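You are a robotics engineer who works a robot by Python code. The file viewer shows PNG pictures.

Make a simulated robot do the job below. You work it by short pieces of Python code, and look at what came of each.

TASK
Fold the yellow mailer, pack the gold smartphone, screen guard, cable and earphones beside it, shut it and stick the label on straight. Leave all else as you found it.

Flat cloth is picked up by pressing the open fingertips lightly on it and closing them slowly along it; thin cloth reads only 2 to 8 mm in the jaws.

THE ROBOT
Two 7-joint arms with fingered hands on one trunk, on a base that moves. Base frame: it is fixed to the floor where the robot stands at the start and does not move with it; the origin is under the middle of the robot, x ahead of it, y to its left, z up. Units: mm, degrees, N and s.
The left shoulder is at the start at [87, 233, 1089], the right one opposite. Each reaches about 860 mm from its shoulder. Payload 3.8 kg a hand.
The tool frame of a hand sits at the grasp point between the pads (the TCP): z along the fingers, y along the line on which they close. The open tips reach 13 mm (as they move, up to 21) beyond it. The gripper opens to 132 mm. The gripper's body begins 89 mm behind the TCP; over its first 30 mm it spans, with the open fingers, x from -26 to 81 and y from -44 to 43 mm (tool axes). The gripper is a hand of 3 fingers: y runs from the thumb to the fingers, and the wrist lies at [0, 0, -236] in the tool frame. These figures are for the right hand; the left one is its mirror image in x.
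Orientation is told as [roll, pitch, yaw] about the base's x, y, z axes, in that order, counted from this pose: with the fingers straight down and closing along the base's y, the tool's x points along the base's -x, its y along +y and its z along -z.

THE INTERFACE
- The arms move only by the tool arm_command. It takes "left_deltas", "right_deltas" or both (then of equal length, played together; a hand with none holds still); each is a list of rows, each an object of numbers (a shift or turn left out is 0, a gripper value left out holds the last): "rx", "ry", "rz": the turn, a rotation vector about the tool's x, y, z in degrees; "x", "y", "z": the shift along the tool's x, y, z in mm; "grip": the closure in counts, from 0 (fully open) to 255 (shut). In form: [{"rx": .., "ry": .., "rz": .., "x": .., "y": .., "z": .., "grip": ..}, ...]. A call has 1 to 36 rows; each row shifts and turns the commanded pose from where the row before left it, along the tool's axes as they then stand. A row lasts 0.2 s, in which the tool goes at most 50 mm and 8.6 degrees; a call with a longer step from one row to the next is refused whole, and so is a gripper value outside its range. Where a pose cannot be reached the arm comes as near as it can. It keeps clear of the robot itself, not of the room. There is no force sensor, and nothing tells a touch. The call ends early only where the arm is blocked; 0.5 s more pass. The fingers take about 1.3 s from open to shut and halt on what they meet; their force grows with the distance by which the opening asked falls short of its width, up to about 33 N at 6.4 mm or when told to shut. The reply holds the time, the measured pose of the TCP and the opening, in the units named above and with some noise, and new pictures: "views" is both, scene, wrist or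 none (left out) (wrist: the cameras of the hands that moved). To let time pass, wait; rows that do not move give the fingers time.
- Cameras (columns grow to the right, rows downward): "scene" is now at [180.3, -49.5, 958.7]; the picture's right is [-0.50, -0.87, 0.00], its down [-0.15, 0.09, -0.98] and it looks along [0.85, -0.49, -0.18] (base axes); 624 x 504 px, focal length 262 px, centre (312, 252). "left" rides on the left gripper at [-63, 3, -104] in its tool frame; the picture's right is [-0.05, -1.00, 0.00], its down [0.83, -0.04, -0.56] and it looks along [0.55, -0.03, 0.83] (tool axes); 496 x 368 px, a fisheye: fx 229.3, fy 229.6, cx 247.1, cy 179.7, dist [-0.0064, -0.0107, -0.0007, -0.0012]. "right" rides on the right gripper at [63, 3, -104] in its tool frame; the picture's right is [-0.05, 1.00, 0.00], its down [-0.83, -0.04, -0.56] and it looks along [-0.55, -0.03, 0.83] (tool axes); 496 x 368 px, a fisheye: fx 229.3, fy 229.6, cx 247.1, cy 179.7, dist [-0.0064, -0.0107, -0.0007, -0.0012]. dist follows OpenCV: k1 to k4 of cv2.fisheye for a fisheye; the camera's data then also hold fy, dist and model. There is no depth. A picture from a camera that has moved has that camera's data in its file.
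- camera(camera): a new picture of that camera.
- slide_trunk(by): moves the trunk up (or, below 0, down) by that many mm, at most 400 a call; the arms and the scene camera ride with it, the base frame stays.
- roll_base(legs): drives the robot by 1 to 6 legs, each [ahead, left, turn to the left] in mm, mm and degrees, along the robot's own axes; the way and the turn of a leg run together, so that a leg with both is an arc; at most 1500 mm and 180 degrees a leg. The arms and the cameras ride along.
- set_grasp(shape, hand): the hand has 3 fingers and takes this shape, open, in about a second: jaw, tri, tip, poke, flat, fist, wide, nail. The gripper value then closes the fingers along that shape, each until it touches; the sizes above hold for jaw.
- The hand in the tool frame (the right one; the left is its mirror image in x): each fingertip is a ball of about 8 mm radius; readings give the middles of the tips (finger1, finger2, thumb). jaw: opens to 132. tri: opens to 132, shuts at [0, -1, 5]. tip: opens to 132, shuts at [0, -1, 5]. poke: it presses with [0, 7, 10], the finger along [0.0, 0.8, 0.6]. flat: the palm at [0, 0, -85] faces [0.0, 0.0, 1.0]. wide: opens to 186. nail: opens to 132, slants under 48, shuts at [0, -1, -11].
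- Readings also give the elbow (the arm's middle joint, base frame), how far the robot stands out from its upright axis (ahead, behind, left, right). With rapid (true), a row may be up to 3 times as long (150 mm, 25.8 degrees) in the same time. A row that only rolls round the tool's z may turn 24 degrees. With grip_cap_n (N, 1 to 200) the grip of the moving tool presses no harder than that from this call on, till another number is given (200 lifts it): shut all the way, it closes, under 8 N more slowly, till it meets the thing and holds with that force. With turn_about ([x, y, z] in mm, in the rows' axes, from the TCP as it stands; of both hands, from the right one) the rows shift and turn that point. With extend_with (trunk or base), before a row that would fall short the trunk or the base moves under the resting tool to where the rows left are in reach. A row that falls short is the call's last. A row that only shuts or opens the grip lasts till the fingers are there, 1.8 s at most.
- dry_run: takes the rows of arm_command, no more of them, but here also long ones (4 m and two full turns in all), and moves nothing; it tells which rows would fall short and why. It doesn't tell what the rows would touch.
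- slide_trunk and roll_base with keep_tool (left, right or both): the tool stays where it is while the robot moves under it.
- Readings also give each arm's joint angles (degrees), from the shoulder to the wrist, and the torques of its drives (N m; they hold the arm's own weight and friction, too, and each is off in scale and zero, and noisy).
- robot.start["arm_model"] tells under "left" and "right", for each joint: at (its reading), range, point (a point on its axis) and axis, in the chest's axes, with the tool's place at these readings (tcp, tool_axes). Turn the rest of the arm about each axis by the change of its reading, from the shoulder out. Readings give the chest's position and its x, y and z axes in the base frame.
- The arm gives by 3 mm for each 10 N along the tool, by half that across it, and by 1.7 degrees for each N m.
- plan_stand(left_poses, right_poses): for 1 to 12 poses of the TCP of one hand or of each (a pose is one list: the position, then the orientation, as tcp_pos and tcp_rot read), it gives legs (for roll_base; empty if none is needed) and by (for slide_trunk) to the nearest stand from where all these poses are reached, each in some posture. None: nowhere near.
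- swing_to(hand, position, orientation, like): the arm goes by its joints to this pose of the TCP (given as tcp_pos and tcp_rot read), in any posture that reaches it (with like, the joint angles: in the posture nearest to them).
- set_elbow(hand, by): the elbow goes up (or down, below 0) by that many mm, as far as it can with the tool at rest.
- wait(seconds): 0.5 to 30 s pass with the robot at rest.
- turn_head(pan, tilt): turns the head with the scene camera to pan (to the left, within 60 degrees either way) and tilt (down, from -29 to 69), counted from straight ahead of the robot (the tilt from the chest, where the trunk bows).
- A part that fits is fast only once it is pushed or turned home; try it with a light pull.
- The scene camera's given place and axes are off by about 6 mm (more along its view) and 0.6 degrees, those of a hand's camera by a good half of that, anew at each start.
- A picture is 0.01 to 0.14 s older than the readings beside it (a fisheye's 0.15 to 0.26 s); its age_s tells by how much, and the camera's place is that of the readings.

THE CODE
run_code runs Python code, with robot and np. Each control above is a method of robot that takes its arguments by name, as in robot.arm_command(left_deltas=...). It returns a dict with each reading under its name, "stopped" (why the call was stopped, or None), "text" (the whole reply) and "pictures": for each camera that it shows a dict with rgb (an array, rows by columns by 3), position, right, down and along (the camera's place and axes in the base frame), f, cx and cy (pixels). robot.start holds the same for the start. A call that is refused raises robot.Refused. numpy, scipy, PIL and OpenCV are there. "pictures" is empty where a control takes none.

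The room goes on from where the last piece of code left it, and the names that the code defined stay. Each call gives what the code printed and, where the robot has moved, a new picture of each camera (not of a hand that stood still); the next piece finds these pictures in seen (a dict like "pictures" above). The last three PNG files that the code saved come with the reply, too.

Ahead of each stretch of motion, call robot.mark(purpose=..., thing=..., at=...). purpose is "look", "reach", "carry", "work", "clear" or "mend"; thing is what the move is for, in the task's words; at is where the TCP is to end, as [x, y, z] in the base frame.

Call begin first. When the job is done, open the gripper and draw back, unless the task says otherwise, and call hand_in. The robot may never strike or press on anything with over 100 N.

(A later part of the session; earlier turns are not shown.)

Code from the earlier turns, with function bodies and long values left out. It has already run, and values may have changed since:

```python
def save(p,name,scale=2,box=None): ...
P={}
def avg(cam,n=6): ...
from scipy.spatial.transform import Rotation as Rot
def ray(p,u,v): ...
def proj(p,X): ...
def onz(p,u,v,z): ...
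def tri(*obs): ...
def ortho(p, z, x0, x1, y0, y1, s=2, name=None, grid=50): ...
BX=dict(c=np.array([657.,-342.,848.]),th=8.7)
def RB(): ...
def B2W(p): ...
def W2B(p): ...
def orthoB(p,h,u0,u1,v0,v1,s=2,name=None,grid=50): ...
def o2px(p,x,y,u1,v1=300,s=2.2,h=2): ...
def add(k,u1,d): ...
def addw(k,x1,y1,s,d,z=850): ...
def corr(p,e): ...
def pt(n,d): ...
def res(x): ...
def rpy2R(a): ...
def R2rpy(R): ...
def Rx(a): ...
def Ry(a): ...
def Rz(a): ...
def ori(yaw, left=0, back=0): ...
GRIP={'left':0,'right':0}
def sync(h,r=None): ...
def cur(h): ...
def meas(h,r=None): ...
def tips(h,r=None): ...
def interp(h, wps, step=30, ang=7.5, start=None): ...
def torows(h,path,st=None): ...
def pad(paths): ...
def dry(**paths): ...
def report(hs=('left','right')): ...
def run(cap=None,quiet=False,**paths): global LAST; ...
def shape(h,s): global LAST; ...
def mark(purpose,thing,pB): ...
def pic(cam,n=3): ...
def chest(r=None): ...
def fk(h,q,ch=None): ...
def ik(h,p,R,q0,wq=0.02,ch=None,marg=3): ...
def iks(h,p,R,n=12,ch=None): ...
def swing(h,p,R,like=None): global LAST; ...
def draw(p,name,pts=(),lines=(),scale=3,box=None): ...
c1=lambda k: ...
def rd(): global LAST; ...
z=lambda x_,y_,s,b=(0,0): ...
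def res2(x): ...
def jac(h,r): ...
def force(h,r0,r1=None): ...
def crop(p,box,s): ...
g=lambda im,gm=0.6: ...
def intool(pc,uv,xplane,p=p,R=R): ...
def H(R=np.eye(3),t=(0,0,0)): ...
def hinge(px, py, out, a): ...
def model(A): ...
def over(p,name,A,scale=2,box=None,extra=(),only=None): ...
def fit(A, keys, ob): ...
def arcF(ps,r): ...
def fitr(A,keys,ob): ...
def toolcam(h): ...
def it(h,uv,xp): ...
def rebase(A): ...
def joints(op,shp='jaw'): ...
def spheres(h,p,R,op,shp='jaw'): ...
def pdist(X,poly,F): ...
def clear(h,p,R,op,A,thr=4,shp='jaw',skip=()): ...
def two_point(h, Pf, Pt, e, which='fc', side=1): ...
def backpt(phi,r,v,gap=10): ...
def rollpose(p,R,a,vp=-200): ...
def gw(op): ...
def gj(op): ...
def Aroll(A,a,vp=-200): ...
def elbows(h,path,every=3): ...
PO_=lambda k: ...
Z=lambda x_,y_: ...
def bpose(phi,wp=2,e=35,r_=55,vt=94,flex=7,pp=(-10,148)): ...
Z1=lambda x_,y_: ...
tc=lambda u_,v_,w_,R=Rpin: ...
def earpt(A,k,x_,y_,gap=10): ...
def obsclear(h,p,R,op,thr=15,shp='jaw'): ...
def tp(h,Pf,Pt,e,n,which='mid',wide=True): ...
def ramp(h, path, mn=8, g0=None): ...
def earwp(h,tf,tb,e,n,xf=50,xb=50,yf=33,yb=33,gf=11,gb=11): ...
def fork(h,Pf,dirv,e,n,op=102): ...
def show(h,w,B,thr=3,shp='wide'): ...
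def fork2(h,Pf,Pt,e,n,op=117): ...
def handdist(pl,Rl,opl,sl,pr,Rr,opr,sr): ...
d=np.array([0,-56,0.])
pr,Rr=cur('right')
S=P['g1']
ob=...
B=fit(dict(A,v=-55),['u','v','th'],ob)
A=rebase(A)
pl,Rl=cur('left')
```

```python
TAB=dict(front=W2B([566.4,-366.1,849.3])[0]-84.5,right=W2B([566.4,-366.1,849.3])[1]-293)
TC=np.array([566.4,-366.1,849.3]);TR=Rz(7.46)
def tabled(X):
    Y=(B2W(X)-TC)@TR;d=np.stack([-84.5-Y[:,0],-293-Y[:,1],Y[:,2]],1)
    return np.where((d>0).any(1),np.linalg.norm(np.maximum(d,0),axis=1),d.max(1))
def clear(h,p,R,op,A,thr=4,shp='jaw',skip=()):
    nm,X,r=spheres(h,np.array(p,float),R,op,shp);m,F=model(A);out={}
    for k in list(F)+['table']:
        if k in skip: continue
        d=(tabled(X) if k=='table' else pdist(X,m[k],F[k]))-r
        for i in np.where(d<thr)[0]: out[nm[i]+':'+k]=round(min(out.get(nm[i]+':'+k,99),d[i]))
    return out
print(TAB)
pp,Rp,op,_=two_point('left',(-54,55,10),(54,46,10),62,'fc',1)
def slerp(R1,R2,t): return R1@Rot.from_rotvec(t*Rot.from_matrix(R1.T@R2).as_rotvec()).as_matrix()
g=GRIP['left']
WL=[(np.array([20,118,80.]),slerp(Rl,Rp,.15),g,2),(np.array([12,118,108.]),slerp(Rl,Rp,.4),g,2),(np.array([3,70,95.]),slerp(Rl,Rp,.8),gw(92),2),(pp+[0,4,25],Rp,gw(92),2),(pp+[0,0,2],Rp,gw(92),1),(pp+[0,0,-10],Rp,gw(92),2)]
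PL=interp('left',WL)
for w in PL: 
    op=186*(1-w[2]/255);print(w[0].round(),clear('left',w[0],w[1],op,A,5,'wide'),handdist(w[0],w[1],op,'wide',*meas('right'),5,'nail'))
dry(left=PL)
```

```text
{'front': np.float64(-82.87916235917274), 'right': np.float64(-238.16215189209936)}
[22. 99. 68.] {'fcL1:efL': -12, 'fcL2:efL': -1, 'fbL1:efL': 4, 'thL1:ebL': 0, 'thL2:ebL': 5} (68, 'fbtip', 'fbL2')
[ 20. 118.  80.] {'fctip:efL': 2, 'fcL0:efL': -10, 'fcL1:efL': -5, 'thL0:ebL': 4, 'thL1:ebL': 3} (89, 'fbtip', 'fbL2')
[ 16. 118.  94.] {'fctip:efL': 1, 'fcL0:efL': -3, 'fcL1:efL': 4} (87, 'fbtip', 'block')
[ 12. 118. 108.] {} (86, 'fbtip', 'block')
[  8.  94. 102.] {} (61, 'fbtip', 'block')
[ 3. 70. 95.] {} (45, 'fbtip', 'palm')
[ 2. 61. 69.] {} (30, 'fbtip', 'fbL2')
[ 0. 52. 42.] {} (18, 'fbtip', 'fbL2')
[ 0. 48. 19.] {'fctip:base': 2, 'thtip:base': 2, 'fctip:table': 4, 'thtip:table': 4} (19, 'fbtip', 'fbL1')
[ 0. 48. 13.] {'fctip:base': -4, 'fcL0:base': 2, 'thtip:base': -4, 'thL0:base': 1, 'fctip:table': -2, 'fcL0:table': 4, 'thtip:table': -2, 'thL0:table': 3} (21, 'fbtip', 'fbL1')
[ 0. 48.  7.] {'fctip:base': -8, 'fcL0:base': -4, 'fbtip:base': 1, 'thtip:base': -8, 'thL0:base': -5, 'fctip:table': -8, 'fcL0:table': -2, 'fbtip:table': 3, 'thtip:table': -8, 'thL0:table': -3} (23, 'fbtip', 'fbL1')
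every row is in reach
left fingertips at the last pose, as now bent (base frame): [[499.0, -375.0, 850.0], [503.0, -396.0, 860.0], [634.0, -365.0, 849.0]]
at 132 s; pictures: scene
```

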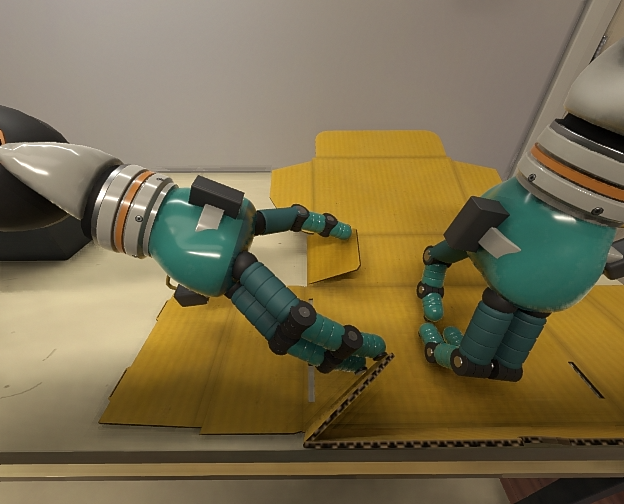

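```python
def forkT(h,Pt,Pf,e,n,op=117,wide=False):
    Pt=np.array(Pt,float);d=np.array(Pf,float)-Pt;d/=np.linalg.norm(d);return tp(h,Pt+d*(op+16),Pt,e,n,wide=wide)
def forkF(h,Pf,Pt,e,n,op=117,wide=False):
    Pf=np.array(Pf,float);d=np.array(Pt,float)-Pf;d/=np.linalg.norm(d);return tp(h,Pf,Pf+d*(op+16),e,n,wide=wide)
WR=[];ST=[]
WR.append(forkT('right',(123,-205,24),(-5,-222,45),27,3));ST.append((0,0))
WR.append(forkT('right',(122,-170,14),(-5,-190,40),27,2));ST.append((0,0))
for tb,Pf,n in[(30,(-20,-185,48),2),(60,(-30,-175,55),2),(90,(-35,-158,58),2),(115,(-35,-140,58),1),(135,(-35,-125,56),1)]:
    WR.append(forkT('right',earpt(dict(A,ebR=tb),'ebR',50,44,11),Pf,26,n));ST.append((0,tb))
WR.append(forkT('right',(70,-160,58),(-58,-185,48),26,2));ST.append((0,70))
WR.append(forkF('right',(-102,-200,36),(31,-198,50),26,2));ST.append((0,70))
for tf,Pt,n in[(0,(35,-182,50),2),(25,(55,-176,52),1),(50,(75,-168,55),2),(72,(85,-152,58),1),(92,(90,-134,62),1),(115,(92,-108,65),2),(137,(89,-85,61),2)]:
    WR.append(forkF('right',earpt(dict(A,efR=tf,f=72),'efR',52,31,13),Pt,25,n));ST.append((tf,max(70,tf)))
for w,s in zip(WR,ST): print(s,end=' ');show('right',w,dict(A,efR=s[0],ebR=s[1],f=72),5,'jaw');print('     ',handdist(pp,Rp,92,'wide',w[0],w[1],117,'jaw'))
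pr,Rr=cur('right');g=WR[0][2]
W0=[(np.array([12,-8,35.]),Rr,None,2),(np.array([30,-90,85.]),slerp(Rr,WR[0][1],.35),g,3),(np.array([50,-190,75.]),slerp(Rr,WR[0][1],.75),g,3)]
PR=ramp('right',interp('right',W0+WR))
for w in PR[:11]:
    op=132*(1-w[2]/255);print(w[0].round(),round(op),clear('right',w[0],w[1],op,A,5,'nail'),handdist(pp,Rp,92,'wide',w[0],w[1],op,'nail'))
print(len(PR));dry(right=PR);elbows('right',PR,4)
```

```text
(0, 0) TCP [  59. -218.   37.] fc [  -8. -228.   35.] fb [  -6. -217.   56.] th [ 123. -205.   24.] op 117 {} {}
      (241, 'fbtip', 'fbtip')
(0, 0) TCP [  59. -184.   29.] fc [  -8. -196.   30.] fb [  -6. -184.   51.] th [ 122. -170.   14.] op 117 {'thtip:ebR': 4, 'thL0:ebR': 1, 'thL1:ebR': 3} {}
      (209, 'fbtip', 'fbtip')
(0, 30) TCP [  38. -179.   45.] fc [ -28. -192.   38.] fb [ -28. -181.   59.] th [ 103. -162.   37.] op 117 {'thtip:ebR': 1, 'thL0:ebR': 2, 'thL1:ebR': 4} {}
      (199, 'thtip', 'thtip')
(0, 60) TCP [  28. -167.   58.] fc [ -37. -182.   44.] fb [ -40. -172.   66.] th [  92. -148.   56.] op 117 {'thtip:ebR': 1, 'thL0:ebR': 5} {}
      (187, 'thtip', 'thtip')
(0, 90) TCP [  23. -146.   64.] fc [ -40. -165.   47.] fb [ -44. -155.   68.] th [  86. -124.   67.] op 117 {'thtip:ebR': 1} {}
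      (166, 'thtip', 'thtip')
(0, 115) TCP [  24. -126.   64.] fc [ -39. -147.   47.] fb [ -43. -137.   68.] th [  86. -102.   67.] op 117 {'thtip:ebR': 1} {}
      (146, 'thL0', 'thtip')
(0, 135) TCP [  27. -110.   61.] fc [ -36. -131.   45.] fb [ -40. -121.   67.] th [ 89. -86.  61.] op 117 {'thtip:ebR': 1} {}
      (129, 'thL0', 'thtip')
(0, 70) TCP [   6. -177.   55.] fc [ -58. -190.   37.] fb [ -62. -180.   59.] th [  70. -160.   58.] op 117 {} {}
      (196, 'thtip', 'thtip')
(0, 70) TCP [ -36. -203.   45.] fc [-101. -205.   25.] fb [-103. -195.   47.] th [  30. -198.   50.] op 117 {} {}
      (219, 'fbtip', 'fbtip')
(0, 70) TCP [ -29. -178.   41.] fc [ -92. -171.   17.] fb [ -95. -160.   38.] th [  37. -182.   50.] op 117 {'fbtip:efR': 1, 'fbL0:efR': 1, 'fbL1:efR': 1} {}
      (183, 'fbtip', 'fbtip')
(25, 70) TCP [  -6. -176.   46.] fc [ -70. -171.   24.] fb [ -73. -161.   45.] th [  60. -176.   53.] op 117 {'fbtip:efR': -1, 'fbL0:efR': 1} {}
      (181, 'fbtip', 'fbtip')
(50, 70) TCP [  14. -167.   51.] fc [ -51. -162.   30.] fb [ -52. -151.   52.] th [  81. -169.   56.] op 117 {'fbtip:efR': -3, 'fbL0:efR': 2} {}
      (172, 'fbtip', 'fbtip')
(72, 72) TCP [  27. -152.   54.] fc [ -37. -147.   35.] fb [ -39. -137.   56.] th [  94. -153.   59.] op 117 {'fbtip:efR': -3, 'fbL0:efR': 3} {}
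      (159, 'fbtip', 'fbtip')
(92, 92) TCP [  34. -134.   58.] fc [ -30. -130.   37.] fb [ -32. -119.   58.] th [ 101. -135.   63.] op 117 {'fbtip:efR': -2, 'fbL0:efR': 4} {}
      (143, 'fbtip', 'fbtip')
(115, 115) TCP [  34. -110.   59.] fc [ -30. -108.   37.] fb [-32. -98.  58.] th [ 101. -108.   66.] op 117 {'fbtip:efR': -1, 'fbL0:efR': 4, 'thtip:ebR': 3} {}
      (122, 'fbtip', 'fbtip')
(137, 137) TCP [ 27. -89.  56.] fc [-37. -89.  35.] fb [-40. -79.  56.] th [ 94. -85.  62.] op 117 {'fctip:efR': 5, 'fbtip:efR': 1, 'fbL0:efR': 5, 'thtip:ebR': 1} {}
      (103, 'fbtip', 'fbtip')
[10. -5. 13.] 5 {} (25, 'fbtip', 'fbL1')
[12. -8. 35.] 5 {} (36, 'fbL0', 'fbL1')
[ 18. -35.  52.] 9 {} (68, 'fbL0', 'fbL1')
[ 24. -63.  68.] 13 {} (102, 'fbL1', 'fbL1')
[ 30. -90.  85.] 18 {} (135, 'block', 'fbL0')
[  37. -123.   82.] 22 {} (169, 'fbL0', 'fbL1')
[  43. -157.   78.] 22 {} (202, 'fbtip', 'fbL1')
[  50. -190.   75.] 26 {} (236, 'fbtip', 'fbL0')
[  53. -199.   62.] 30 {} (244, 'fbtip', 'fbtip')
[  56. -209.   50.] 34 {} (251, 'thtip', 'thtip')
[  59. -218.   37.] 38 {} (258, 'thtip', 'thtip')
36
every row is in reach
right fingertips at the last pose, as now bent (base frame): [[605.0, -522.0, 898.0], [601.0, -512.0, 920.0], [625.0, -515.0, 913.0]]
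0 [  62   58  -66  127 -114   75   82] 0.0 elbow [-101. -341.  263.] wrist [-23. -54. 242.]
4 [ 53  79 -50 118 -76  63  45] 0.0 elbow [-187. -415.  317.] wrist [  26. -206.  291.]
8 [ 39  74 -41  80 -45  83   0] 0.0 elbow [-204. -415.  265.] wrist [  87. -388.  200.]
12 [ 42  63 -44  65 -43  91  -5] 0.0 elbow [-173. -384.  224.] wrist [ 113. -388.  137.]
16 [ 33  70 -37  81 -41  84 -12] 0.0 elbow [-214. -410.  236.] wrist [  73. -374.  161.]
20 [ 37  66 -40  86 -44  81  -9] 0.0 elbow [-194. -396.  225.] wrist [  87. -314.  164.]
24 [  7  83 -26  97 -30  67 -24] 0.0 elbow [-311. -445.  279.] wrist [ -44. -416.  149.]
28 [ 11  79 -28  99 -32  59 -18] 0.0 elbow [-297. -440.  262.] wrist [ -26. -383.  148.]
32 [ 21  75 -33 101 -38  55 -10] 0.0 elbow [-262. -429.  245.] wrist [   9. -335.  158.]
35 [ 25  73 -36 103 -41  54  -7] 0.0 elbow [-248. -422.  236.] wrist [  14. -303.  155.]
at 132 s; pictures: scene
```

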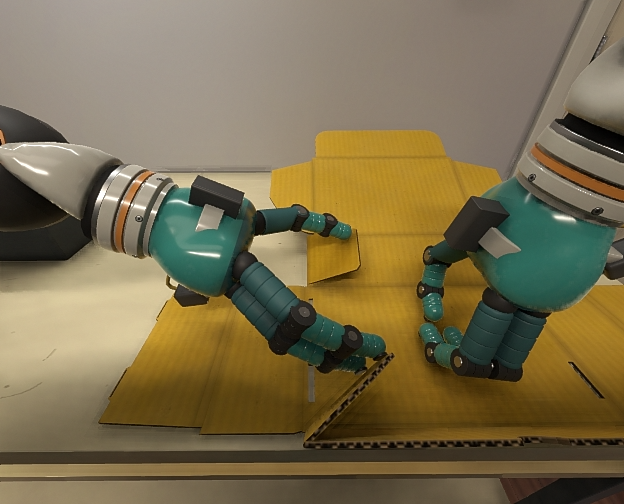

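```python
mark('reach','base of the yellow mailer, to hold it',PL[-1][0])
r=run(left=PL,quiet=True);report(['left'])
p1=ramp('right',interp('right',W0));PR1=p1+interp('right',WR[:1],start=p1[-1])
mark('reach','right ears of the yellow mailer',PR1[-1][0])
r=run(right=PR1)
mark('look','right side of the yellow mailer',PR1[-1][0])
LAST=robot.turn_head(pan=-25,tilt=36)
P['h1']=pic('scene',3);P['h1r']=pic('right',2)
over(P['h1'],'a.png',A,2);over(P['h1r'],'b.png',A,2)
```

```text
left at [ 2.2 46.5 20.8] err [ 1.8 -1.1 13.6] rot [-0.4 -0.2 -0.4] w 86.3 q [ 87  38 -91 110 -97  43  91] 
   tips [[-48.2, 54.9, 13.7], [-50.4, 33.0, 24.4], [54.7, 45.0, 14.4]]
right at [  61.3 -218.3   39. ] err [ 2.4 -0.3  2.1] rot [ 0.1 -0.4  0.2] w 115.6 q [ 42  66 -45  62 -40  93 -11] 
   tips [[-5.2, -227.8, 36.6], [-3.3, -217.0, 58.1], [126.5, -205.7, 26.7]]
at 138 s; pictures: scene, right, left, a.png, b.png
```

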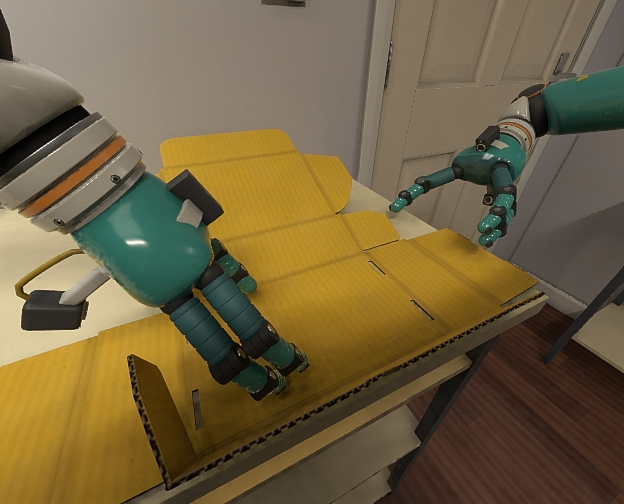

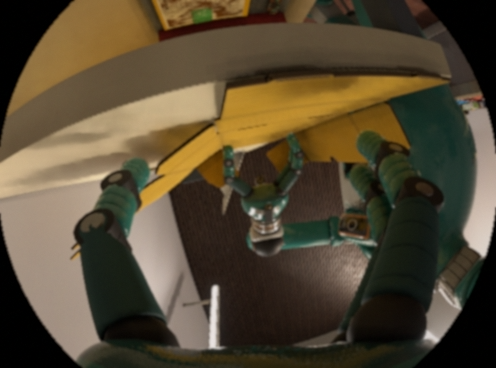

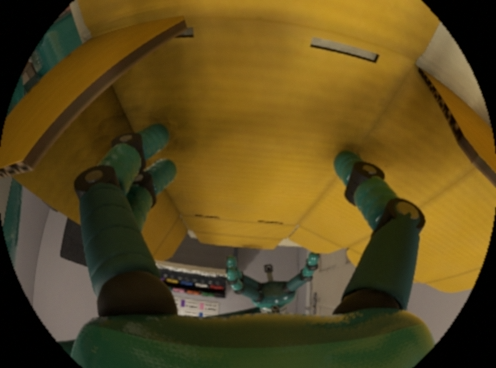

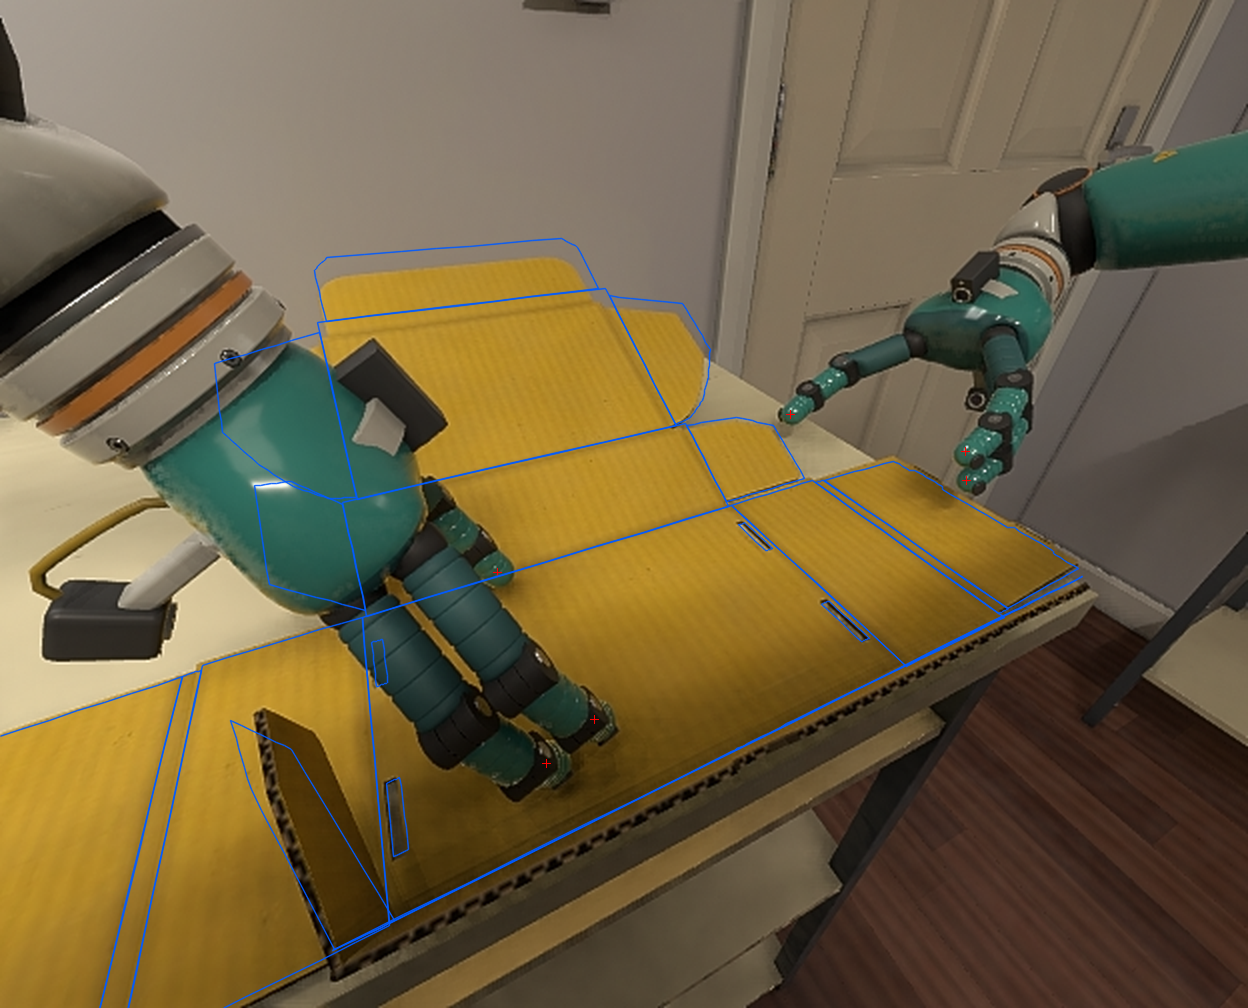

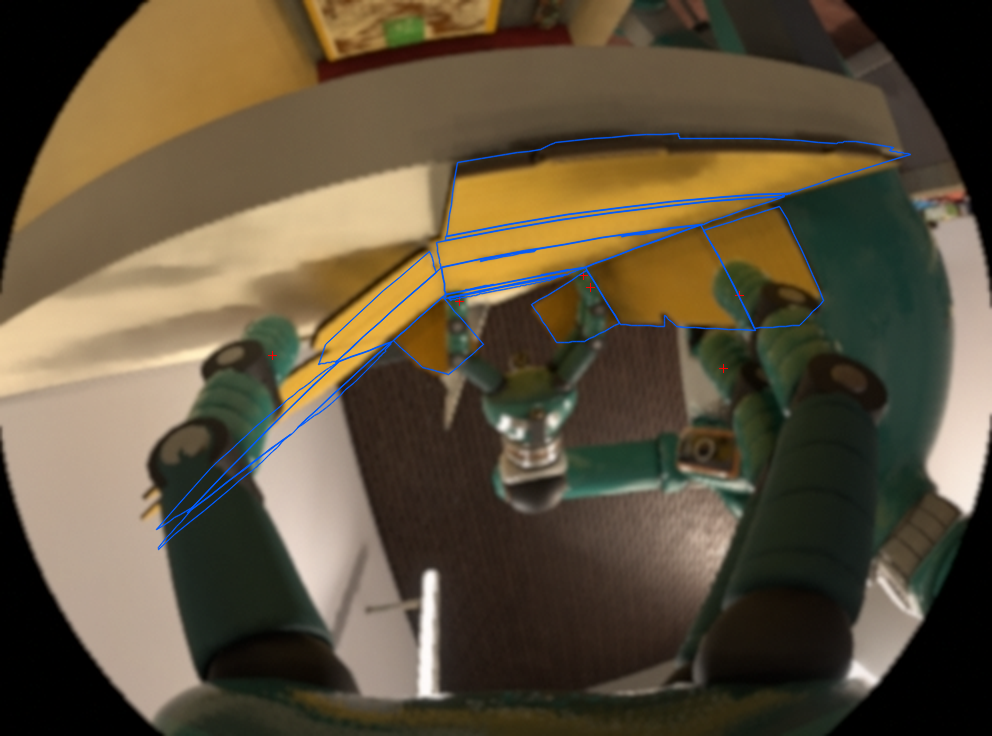

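```python
S=P['h1']
ob=[(S,'lid',(140,105.5),np.array([325,336])/2),(S,'lid',(140,-105.5),np.array([603,302])/2),(S,'ebR',(67.5,51),np.array([776,427])/2),(S,'b',(69.7,-113.3),np.array([688,428])/2),(S,'f',(69.7,-113.3),np.array([333,978])/2),(S,'efL',(67.5,51),np.array([261,712])/2),(S,'efL',(67.5,3.5),np.array([320,738])/2)]
A=fit(A,['b','lid','f','efL'],ob);A['ebL']=76
def mk():
    WR=[];ST=[]
    WR.append(forkT('right',(125,-172,13.5),(-3,-190,40),27,3));ST.append((0,0))
    for tb,Pf,n in[(25,(-20,-185,48),2),(58,(-30,-175,55),2),(90,(-35,-158,58),2),(115,(-35,-140,58),1),(140,(-35,-123,56),2)]:
        WR.append(forkT('right',earpt(dict(A,ebR=tb),'ebR',50,42,11),Pf,26,n));ST.append((0,tb))
    WR.append(forkT('right',(70,-160,58),(-58,-185,48),26,2));ST.append((0,70))
    WR.append(forkF('right',(-108,-200,36),(25,-198,50),26,2));ST.append((0,70))
    for tf,f,Pt,n in[(0,64,(35,-182,50),2),(25,68,(55,-176,52),1),(50,72,(75,-168,55),2),(72,72,(85,-150,58),1),(92,70,(90,-130,60),1),(115,67,(92,-106,63),2),(140,64,(89,-83,59),2)]:
        WR.append(forkF('right',earpt(dict(A,efR=tf,f=f),'efR',50,31,13),Pt,25,n));ST.append((tf,max(70,tf)))
    return WR,ST
WR,ST=mk()
for w,s in zip(WR,ST): print(s,end=' ');show('right',w,dict(A,efR=s[0],ebR=s[1]),5,'jaw')
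E=np.array([2.2,-.3,2.0])
PR=interp('right',[(w[0]-E,w[1],GRIP['right'],w[3]) for w in WR]);print(len(PR));dry(right=PR)
```

```text
{'b': 26.0, 'lid': -1.7, 'f': 63.9, 'efL': 78.1} res [-1.2  0.6 -0.8 -0.4 -2.5 -0.1 -2.4 -1.3  0.9  0.  -0.2 -2.4 -3.  -4.4]
(0, 0) TCP [  62. -185.   29.] fc [  -5. -196.   30.] fb [  -3. -184.   51.] th [ 125. -172.   13.] op 117 {'thtip:ebR': 3, 'thL0:ebR': 1} {}
(0, 25) TCP [  41. -179.   42.] fc [ -26. -191.   38.] fb [ -25. -180.   59.] th [ 104. -163.   30.] op 117 {'thtip:ebR': 1, 'thL0:ebR': 1, 'thL1:ebR': 2} {}
(0, 58) TCP [  29. -167.   56.] fc [ -36. -182.   44.] fb [ -38. -171.   66.] th [  93. -149.   53.] op 117 {'thtip:ebR': 1, 'thL0:ebR': 5} {}
(0, 90) TCP [  24. -146.   64.] fc [ -39. -165.   47.] fb [ -43. -155.   68.] th [  87. -124.   65.] op 117 {'thtip:ebR': 1} {}
(0, 115) TCP [  25. -126.   64.] fc [ -37. -146.   47.] fb [ -42. -137.   68.] th [  87. -102.   65.] op 117 {'thtip:ebR': 1} {}
(0, 140) TCP [  30. -107.   59.] fc [ -34. -128.   45.] fb [ -37. -118.   67.] th [ 92. -82.  57.] op 117 {'thtip:ebR': 1} {}
(0, 70) TCP [   6. -177.   55.] fc [ -58. -190.   37.] fb [ -62. -180.   59.] th [  70. -160.   58.] op 117 {} {}
(0, 70) TCP [ -42. -203.   45.] fc [-107. -205.   25.] fb [-109. -195.   47.] th [  24. -198.   50.] op 117 {} {}
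(0, 70) TCP [ -33. -177.   39.] fc [ -96. -169.   14.] fb [ -98. -158.   35.] th [  33. -182.   50.] op 117 {'fbtip:efR': 0, 'fbL0:efR': -1, 'fbL1:efR': -2} {}
(25, 70) TCP [ -10. -175.   45.] fc [ -74. -169.   23.] fb [ -76. -159.   45.] th [  57. -176.   52.] op 117 {'fbtip:efR': -5, 'fbL0:efR': -3, 'fbL1:efR': 1} {}
(50, 70) TCP [  12. -166.   50.] fc [ -52. -161.   30.] fb [ -53. -150.   52.] th [  79. -168.   55.] op 117 {'fbtip:efR': -6, 'fbL0:efR': -2} {}
(72, 72) TCP [  26. -150.   54.] fc [ -39. -146.   34.] fb [ -41. -136.   56.] th [  92. -151.   59.] op 117 {'fbtip:efR': -4, 'fbL0:efR': 1} {}
(92, 92) TCP [  31. -132.   57.] fc [ -34. -130.   38.] fb [ -36. -119.   59.] th [  98. -130.   61.] op 117 {'fbtip:efR': -2, 'fbL0:efR': 4} {}
(115, 115) TCP [  29. -110.   59.] fc [ -36. -109.   40.] fb [-38. -99.  61.] th [  96. -106.   63.] op 117 {'fbtip:efR': 1, 'thtip:ebR': 2} {}
(140, 140) TCP [ 19. -88.  56.] fc [-47. -88.  37.] fb [-48. -78.  59.] th [ 85. -83.  59.] op 117 {'fctip:efR': 3, 'fbtip:efR': 3, 'thtip:ebR': 5} {}
27
every row is in reach
right fingertips at the last pose, as now bent (base frame): [[538.0, -515.0, 886.0], [535.0, -505.0, 907.0], [669.0, -493.0, 908.0]]
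at 138 s; pictures: scene
```

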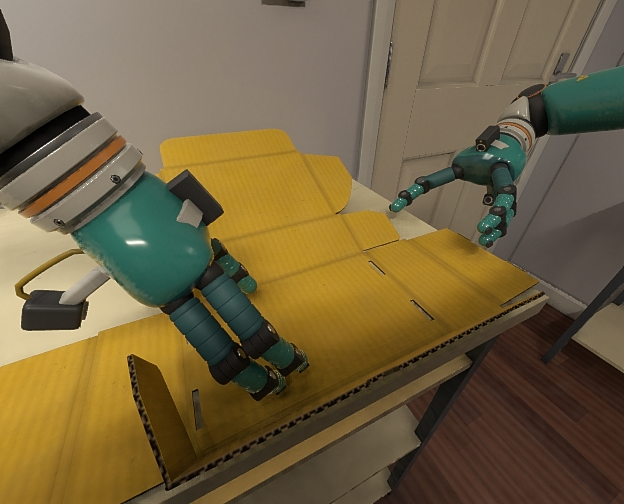

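```python
mark('work','back right ear of the yellow mailer',PR[11][0])
r=run(right=PR[:12])
P['h2']=pic('scene',2)
over(P['h2'],'a.png',dict(A,ebR=140),2)
```

```text
right at [  27.8 -107.    58.7] err [ 0.5 -0.4  2.1] rot [-0.3 -0.5  0.2] w 116.2 q [ 40  67 -45  86 -42  80 -10] 
   tips [[-34.6, -127.7, 45.1], [-38.1, -118.2, 67.0], [90.4, -82.7, 57.9]]
at 141 s; pictures: scene, right, a.png
```

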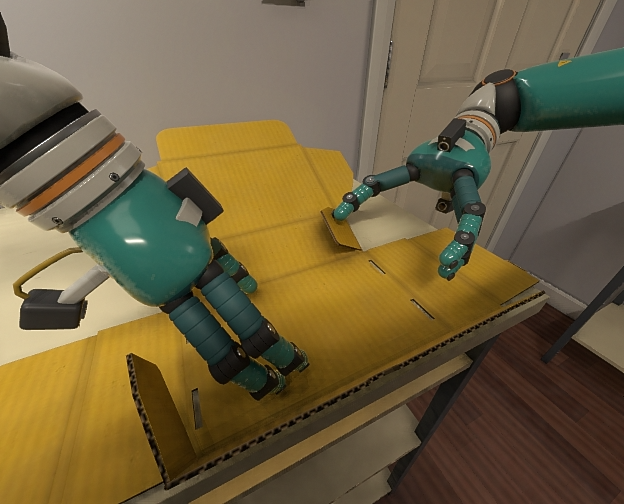

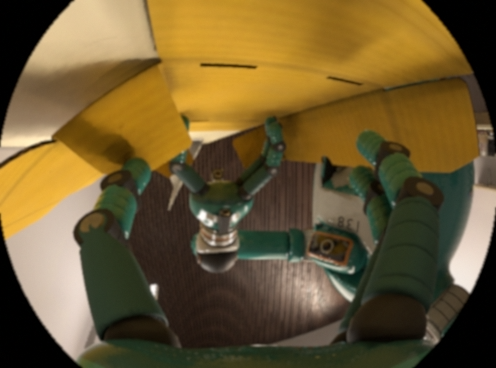

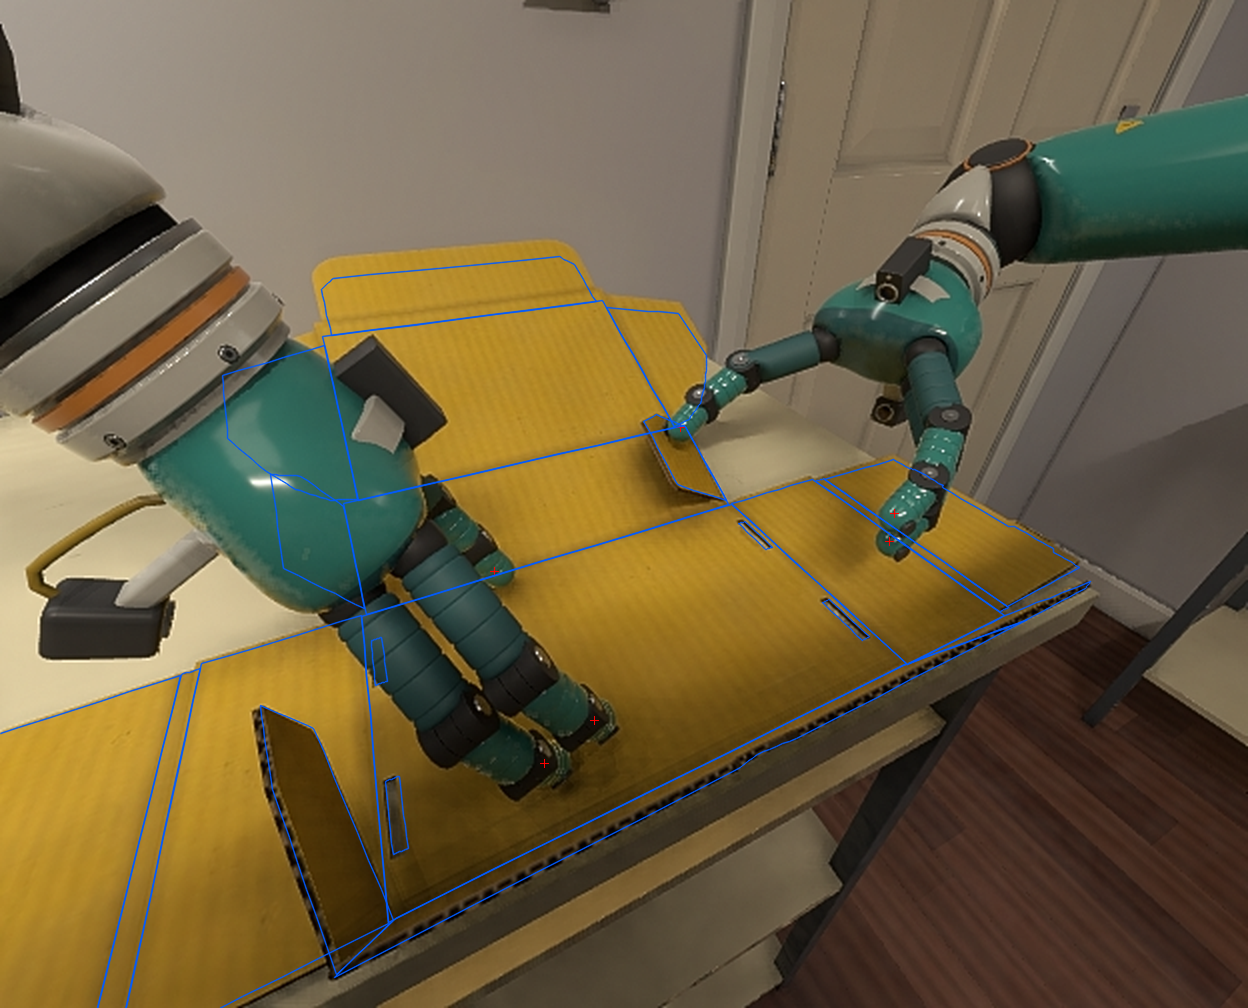

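```python
mark('work','front right ear of the yellow mailer',PR[-1][0])
PR2=[(w[0]+[1.5,0,0],w[1],w[2]) for w in PR[12:]]
PR2.append((PR2[-1][0]+[-2,4,0],PR2[-1][1],PR2[-1][2]))
r=run(right=PR2)
P['h3']=pic('scene',2)
over(P['h3'],'a.png',dict(A,ebR=135,efR=140),2)
```

```text
right at [ 18.3 -84.   54.6] err [ 2.1 -0.6  1. ] rot [ 0.  -0.3 -0.1] w 116.2 q [ 29  76 -43 104 -37  52  -8] 
   tips [[-46.4, -84.0, 36.5], [-48.3, -74.4, 58.5], [85.5, -79.5, 57.7]]
at 146 s; pictures: scene, right, a.png
```

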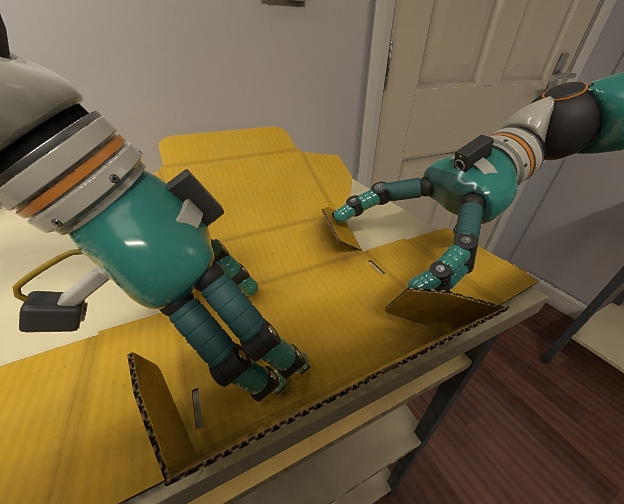

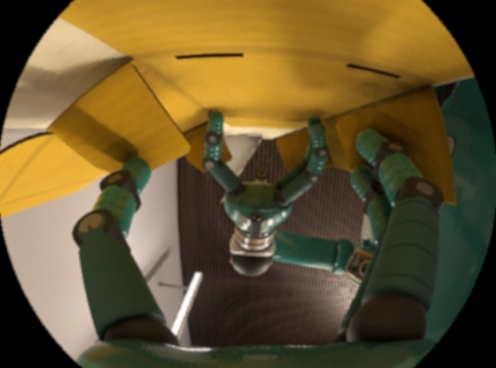

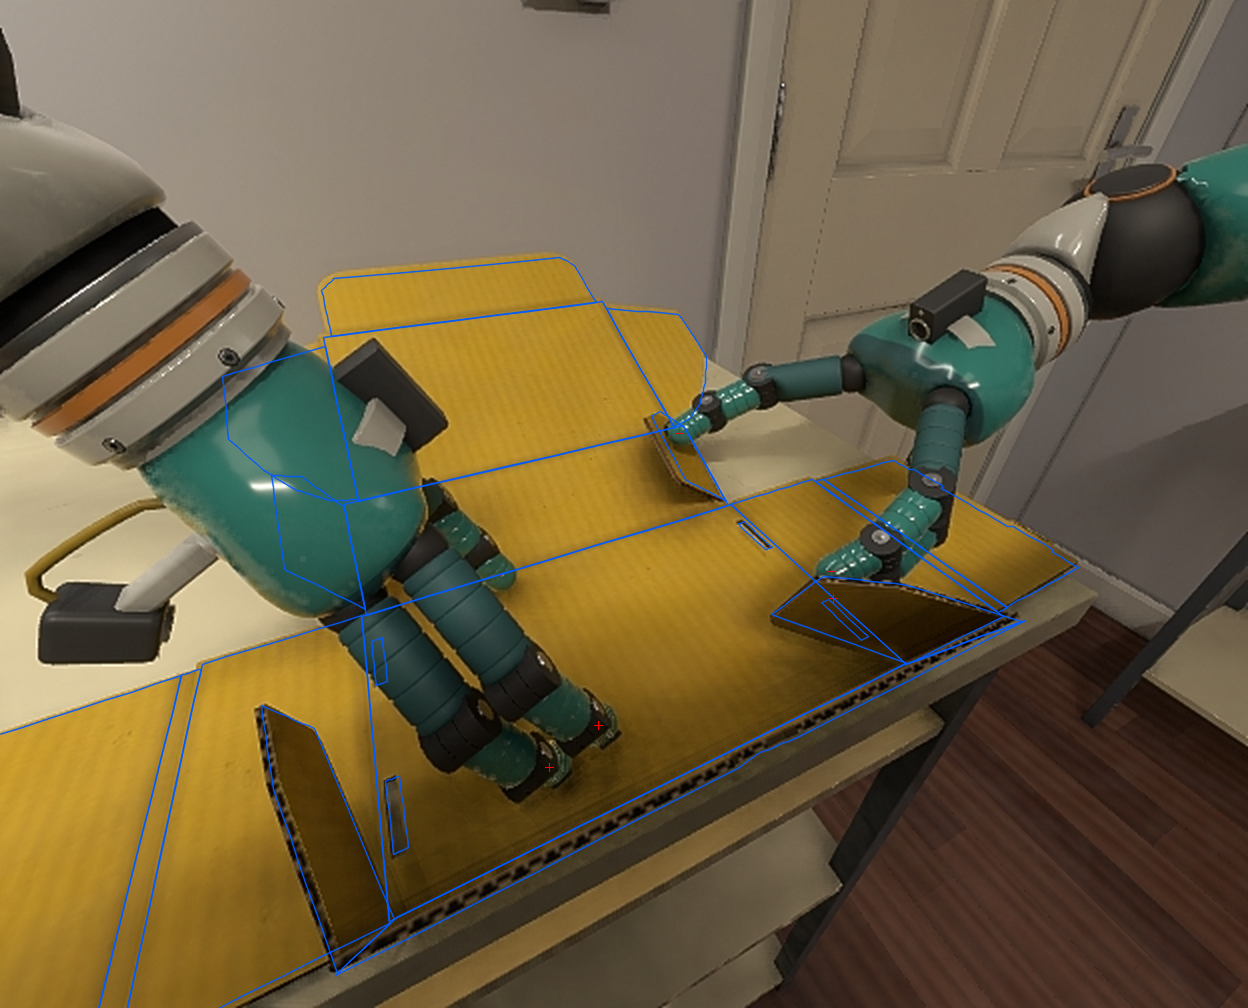

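```python
print([j['range'] for j in robot.start['arm_model']['right']['joints']] if isinstance(robot.start['arm_model']['right'],dict) and 'joints' in robot.start['arm_model']['right'] else robot.start['arm_model']['right'])
def sidepose(h,P,e,az=0,op=26,roll=0):
    # midpoint of the tips at P; z points inward at elevation e, turned by az toward +u; fingers toward the robot
    s=1 if h=='left' else -1
    R=Rz(s*az)@ori(90,s*(90-e),0)@Rz(roll)
    return np.array(P,float)-R@[0,0,5],R
def flappt(h,k,B,x,u=0,gap=10):
    s='L' if h=='left' else 'R';F=model(B)[1][k+s];return (F@[x,0,-gap,1])[:3]+[u,0,0]
A.update(efR=76,ebR=76)
g=gj(26)
def wp(P,e,az,n,g=g,roll=0): p,R=sidepose('right',P,e,az,roll=roll);return (p,R,g,n)
p,R=cur('right');print(R[:,2],sidepose('right',(0,0,0),25,10)[1].round(2),R.round(2))
WA=[(p+[-3,-62,4],R,GRIP['right'],2),wp((0,-250,45),18,15,3),wp((0,-285,15),10,20,1),wp((0,-280,-21),4,20,2)]
WB=[wp((0,-255,-22),2,20,2)];SB=[dict(A)]
for o,s,x,e,az,n in[(12,0,50,2,20,2),(30,0,44,8,18,2),(50,0,43,17,15,2),(70,0,43,28,10,2),(90,0,45,40,5,2),(103,15,48,52,0,2),(103,45,50,65,0,2),(98,80,52,76,0,2)]:
    B=dict(A,oR=o,sR=s/2,iR=s/2);WB.append(wp(flappt('right','i',B,x,gap=10+10*max(0,np.cos(np.radians(min(90,o+s-e))))**1),e,az,n));SB.append(B)
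for w in WA[1:]: show('right',w,A,6,'jaw')
for w,B in zip(WB,SB): print(B['oR'],B['sR']*2,end=' ');show('right',w,B,6,'jaw');print('      ',handdist(*meas('left'),88,'wide',w[0],w[1],26,'jaw'))
PA=interp('right',WA);PB=interp('right',WB,start=PA[-1])
dry(right=PA+PB);elbows('right',PA+PB,3)
```

```text
{'at': [-15.81, 97.36, 72.11, 124.23, -65.42, 109.19, 131.7], 'range': [[-66.0, 170.0], [-23.0, 147.0], [-147.0, 147.0], [2.0, 144.0], [-164.0, 164.0], [-115.0, 115.0], [-172.0, 172.0]], 'point': [[20.0, -173.9, 0.0], [14.4, -242.7, 0.7], [9.9, -338.4, 13.7], [15.8, -559.3, 68.6], [69.7, -522.2, 143.8], [167.2, -395.0, 267.4], [191.9, -395.0, 218.3]], 'axis': [[0.0, -0.9553, 0.2955], [-0.9622, 0.0805, 0.2603], [-0.0465, -0.9899, 0.1343], [-0.8332, 0.1126, 0.5414], [0.4818, 0.6285, 0.6106], [-0.5935, 0.7467, -0.3004], [0.4506, -0.001, -0.8927]], 'slides': [False, False, False, False, False, False, False], 'tcp': [273.7, -395.2, 56.4], 'tool_axes': [[-0.8927, 0.0002, -0.4506], [0.0006, 1.0, -0.0008], [0.4506, -0.001, -0.8927]]}
[ 0.   0.9 -0.4] [[-0.1 -1.   0.2]
 [-0.4  0.2  0.9]
 [-0.9  0.  -0.4]] [[ 0.1 -1.   0. ]
 [-0.4 -0.   0.9]
 [-0.9 -0.1 -0.4]]
TCP [  -1. -255.   47.] fc [ -21. -248.   34.] fb [ -19. -241.   57.] th [  20. -256.   45.] op 26 {} {}
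TCP [  -2. -290.   16.] fc [ -21. -280.    3.] fb [ -19. -276.   27.] th [  20. -293.   15.] op 26 {} {}
TCP [  -2. -285.  -21.] fc [ -20. -274.  -33.] fb [ -20. -272.   -9.] th [  20. -288.  -21.] op 26 {} {}
0 0 TCP [  -2. -260.  -22.] fc [ -20. -249.  -34.] fb [ -20. -248.  -10.] th [  20. -263.  -22.] op 26 {'fbtip:iR': 2, 'fbL0:iR': 0, 'fbL1:iR': -1, 'fctip:table': 2, 'fbtip:table': 2, 'fbL0:table': 5} {}
       (268, 'fbtip', 'fbtip')
12 0.0 TCP [  -2. -250.    9.] fc [ -20. -238.   -3.] fb [ -20. -238.   21.] th [  20. -252.    9.] op 26 {'fbtip:iR': -3, 'fbL0:iR': -3, 'fbL1:iR': -3, 'fctip:table': -8, 'fcL0:table': -4, 'fcL1:table': 3} {}
       (256, 'fbtip', 'fbtip')
30 0.0 TCP [  -2. -236.   47.] fc [ -21. -226.   34.] fb [ -20. -223.   58.] th [  20. -238.   46.] op 26 {'fbtip:iR': -5, 'fbL0:iR': -4, 'fbL1:iR': -3} {}
       (244, 'fbtip', 'fbtip')
50 0.0 TCP [  -1. -212.   84.] fc [ -21. -206.   72.] fb [ -19. -199.   94.] th [  20. -213.   83.] op 26 {'fbtip:iR': -6, 'fbL0:iR': -4, 'fbL1:iR': -1} {}
       (228, 'fbtip', 'fbtip')
70 0.0 TCP [  -1. -178.  112.] fc [ -22. -175.   99.] fb [ -20. -164.  121.] th [  21. -177.  110.] op 26 {'fbtip:iR': -5, 'fbL0:iR': -2, 'fbL1:iR': 3} {}
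       (205, 'fbL0', 'fbtip')
90 0.0 TCP [  -0. -136.  128.] fc [ -22. -138.  116.] fb [ -20. -123.  134.] th [  21. -134.  125.] op 26 {'fbtip:iR': -3, 'fbL0:iR': 1} {}
       (171, 'block', 'fbtip')
103 15.0 TCP [ -0. -90. 131.] fc [-21. -97. 120.] fb [-21. -78. 134.] th [ 21. -87. 127.] op 26 {'fbtip:iR': 0, 'fbL0:iR': 4, 'thtip:iR': 4} {}
       (127, 'block', 'fbtip')
103 45.0 TCP [ -0. -61. 117.] fc [-21. -70. 108.] fb [-21. -48. 118.] th [ 21. -59. 113.] op 26 {'fctip:iR': 3, 'fbtip:iR': 0, 'fbL0:iR': 6, 'thtip:iR': 2} {}
       (99, 'block', 'fbtip')
98 80.0 TCP [ -0. -50.  93.] fc [-21. -60.  86.] fb [-21. -37.  92.] th [ 21. -49.  89.] op 26 {'fctip:iR': -2, 'fcL0:iR': 3, 'fbtip:iR': 3, 'thtip:iR': 0, 'thL0:iR': 6} {}
       (81, 'fbL1', 'fbtip')
every row is in reach
right fingertips at the last pose, as now bent (base frame): [[516.0, -489.0, 936.0], [513.0, -466.0, 942.0], [647.0, -460.0, 939.0]]
0 [ 26  78 -41 102 -33  56 -13] 0.0 elbow [-252. -431.  263.] wrist [   7. -329.  155.]
3 [ 11  83 -33  91 -19  65 -25] 0.0 elbow [-298. -443.  278.] wrist [ -37. -436.  132.]
6 [  6  74 -31  71 -10  77 -33] 0.0 elbow [-314. -432.  229.] wrist [ -81. -508.   57.]
9 [ 10  64 -33  61 -11  84 -37] 0.0 elbow [-300. -408.  177.] wrist [ -82. -494.   -9.]
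12 [  6  68 -30  72  -8  77 -36] 0.0 elbow [-316. -420.  196.] wrist [ -83. -471.   17.]
15 [  3  83 -28  92  -9  64 -29] 0.0 elbow [-321. -445.  275.] wrist [ -67. -445.  117.]
18 [ 13  95 -30 108 -20  53 -12] 0.0 elbow [-300. -448.  350.] wrist [ -37. -383.  223.]
21 [ 38  92 -38 120 -52  54  25] 0.0 elbow [-253. -439.  352.] wrist [  -8. -277.  299.]
24 [ 58  78 -49 127 -79  69  59] 0.0 elbow [-170. -407.  329.] wrist [   0. -161.  331.]
26 [ 65  70 -56 127 -90  79  70] 0.0 elbow [-127. -377.  316.] wrist [   0. -107.  323.]
at 146 s; pictures: scene
```

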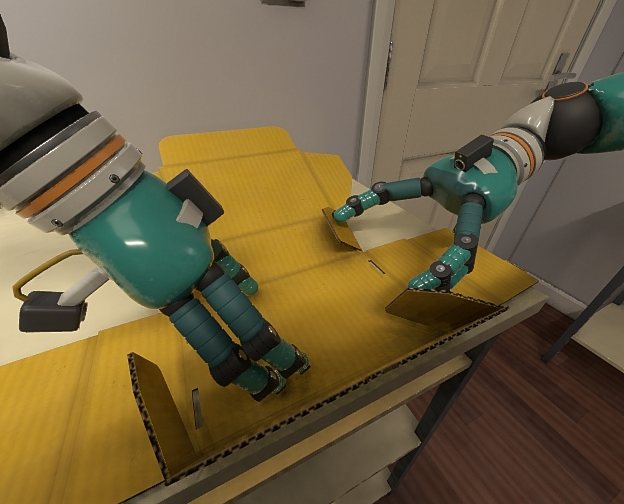

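```python
mark('reach','right side flap of the yellow mailer',PA[-1][0])
r=run(right=PA[:2],quiet=True)
shape('right','jaw')
PA2=interp('right',WA[1:])
r=run(right=PA2)
P['i1']=pic('scene',2);P['i1r']=pic('right',3)
edge=W2B(TC+np.array([[-84.5,-293,0],[200,-293,0]])@TR.T)
over(P['i1'],'a.png',A,2,extra=[edge]);over(P['i1r'],'b.png',A,2,extra=[np.linspace(edge[0],edge[1],20)],only=['iR'])
```

```text
right at [   0.  -284.9  -19.7] err [ 1.7 -0.3  1. ] rot [ 0.  -0.3  0.1] w 26.9 q [ 10  64 -32  58 -12  86 -37] 
   tips [[-16.7, -274.3, -32.0], [-15.6, -273.3, -8.4], [22.9, -288.6, -19.5]]
at 150 s; pictures: scene, right, a.png, b.png
```

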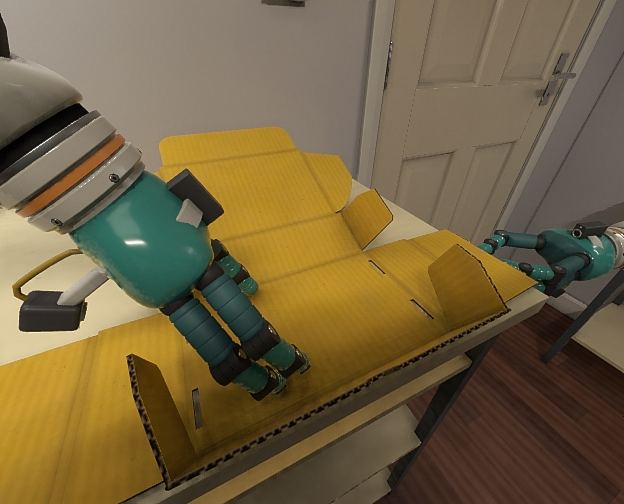

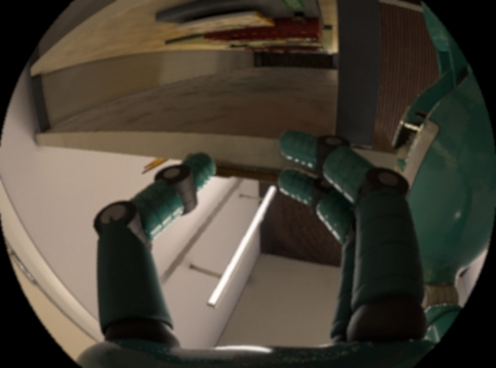

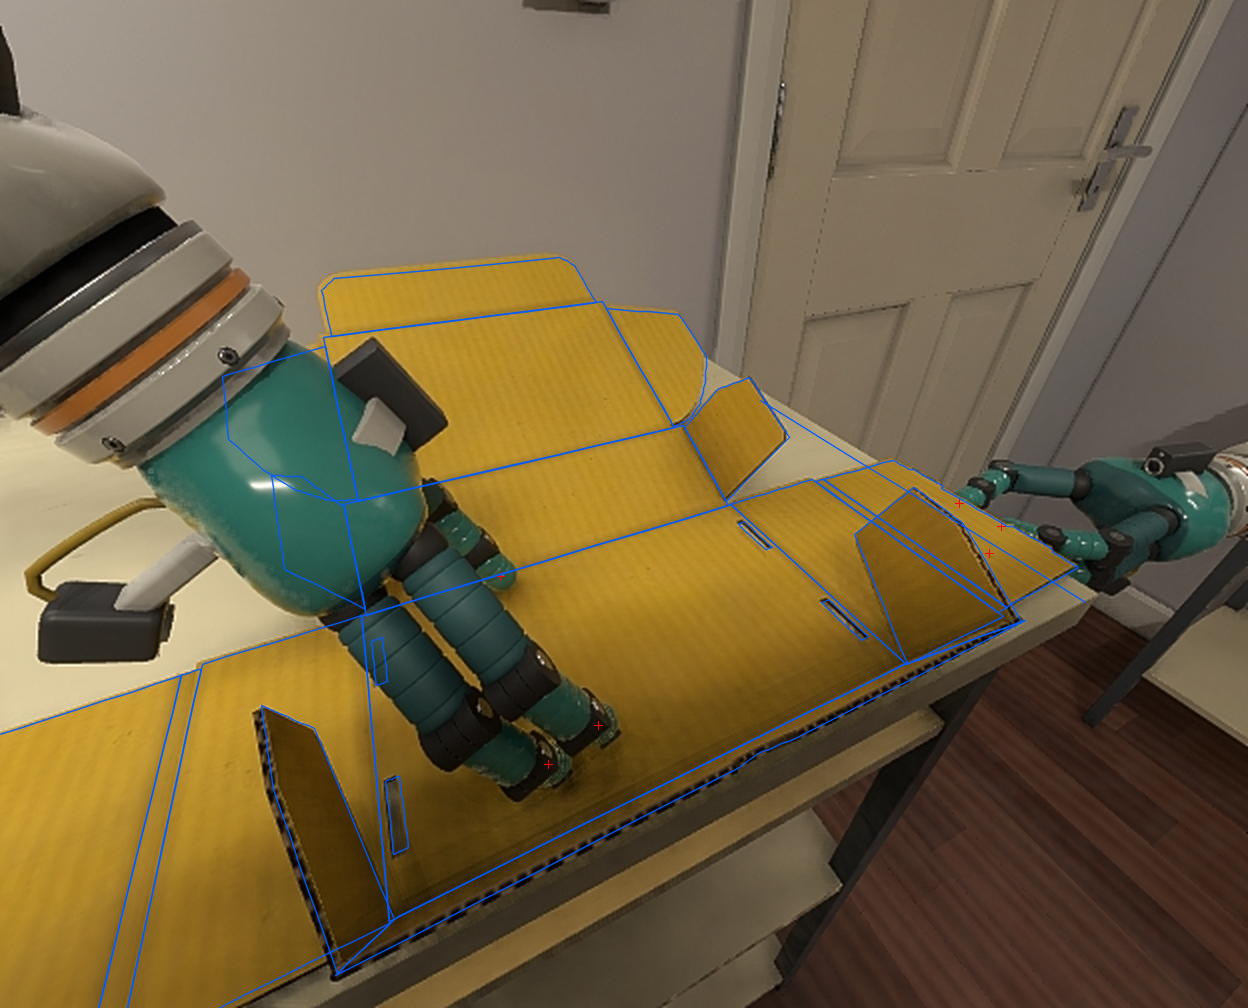

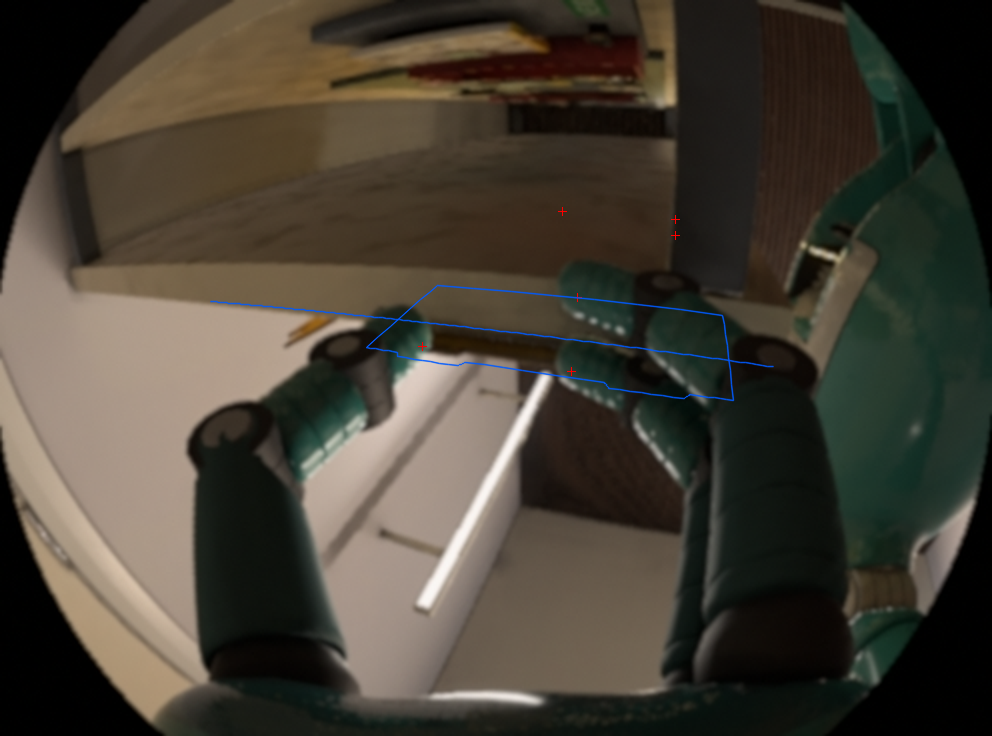

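```python
p,R=cur('right')
W=[(np.array([-2,-276,-25.]),R,None,1),(np.array([-2,-262,-25.]),R,None,1),(np.array([-2,-261,22.]),R,None,4),(np.array([-2,-240,43.]),WB[2][1],None,2)]+[(w[0]-[1.5,0,1],w[1],None,w[3]) for w in WB[3:]]
PB=interp('right',W)
mark('work','right side wall of the yellow mailer',PB[-1][0])
print(len(PB))
r=run(right=PB[:15])
P['i2']=pic('scene',2)
over(P['i2'],'a.png',dict(A,oR=85),2)
```

```text
20
STOPPED stopped in row 7 (right hand): the arm was blocked; the commanded pose is now the measured one
right at [  -1.5 -270.8  -14.2] err [0. 0. 0.] rot [0. 0. 0.] w 21.0 q [  7  68 -32  68 -11  77 -37] 
   tips [[-18.2, -259.8, -28.2], [-15.6, -257.8, -3.3], [19.5, -275.0, -14.4]]
at 152 s; pictures: scene, right, a.png
```

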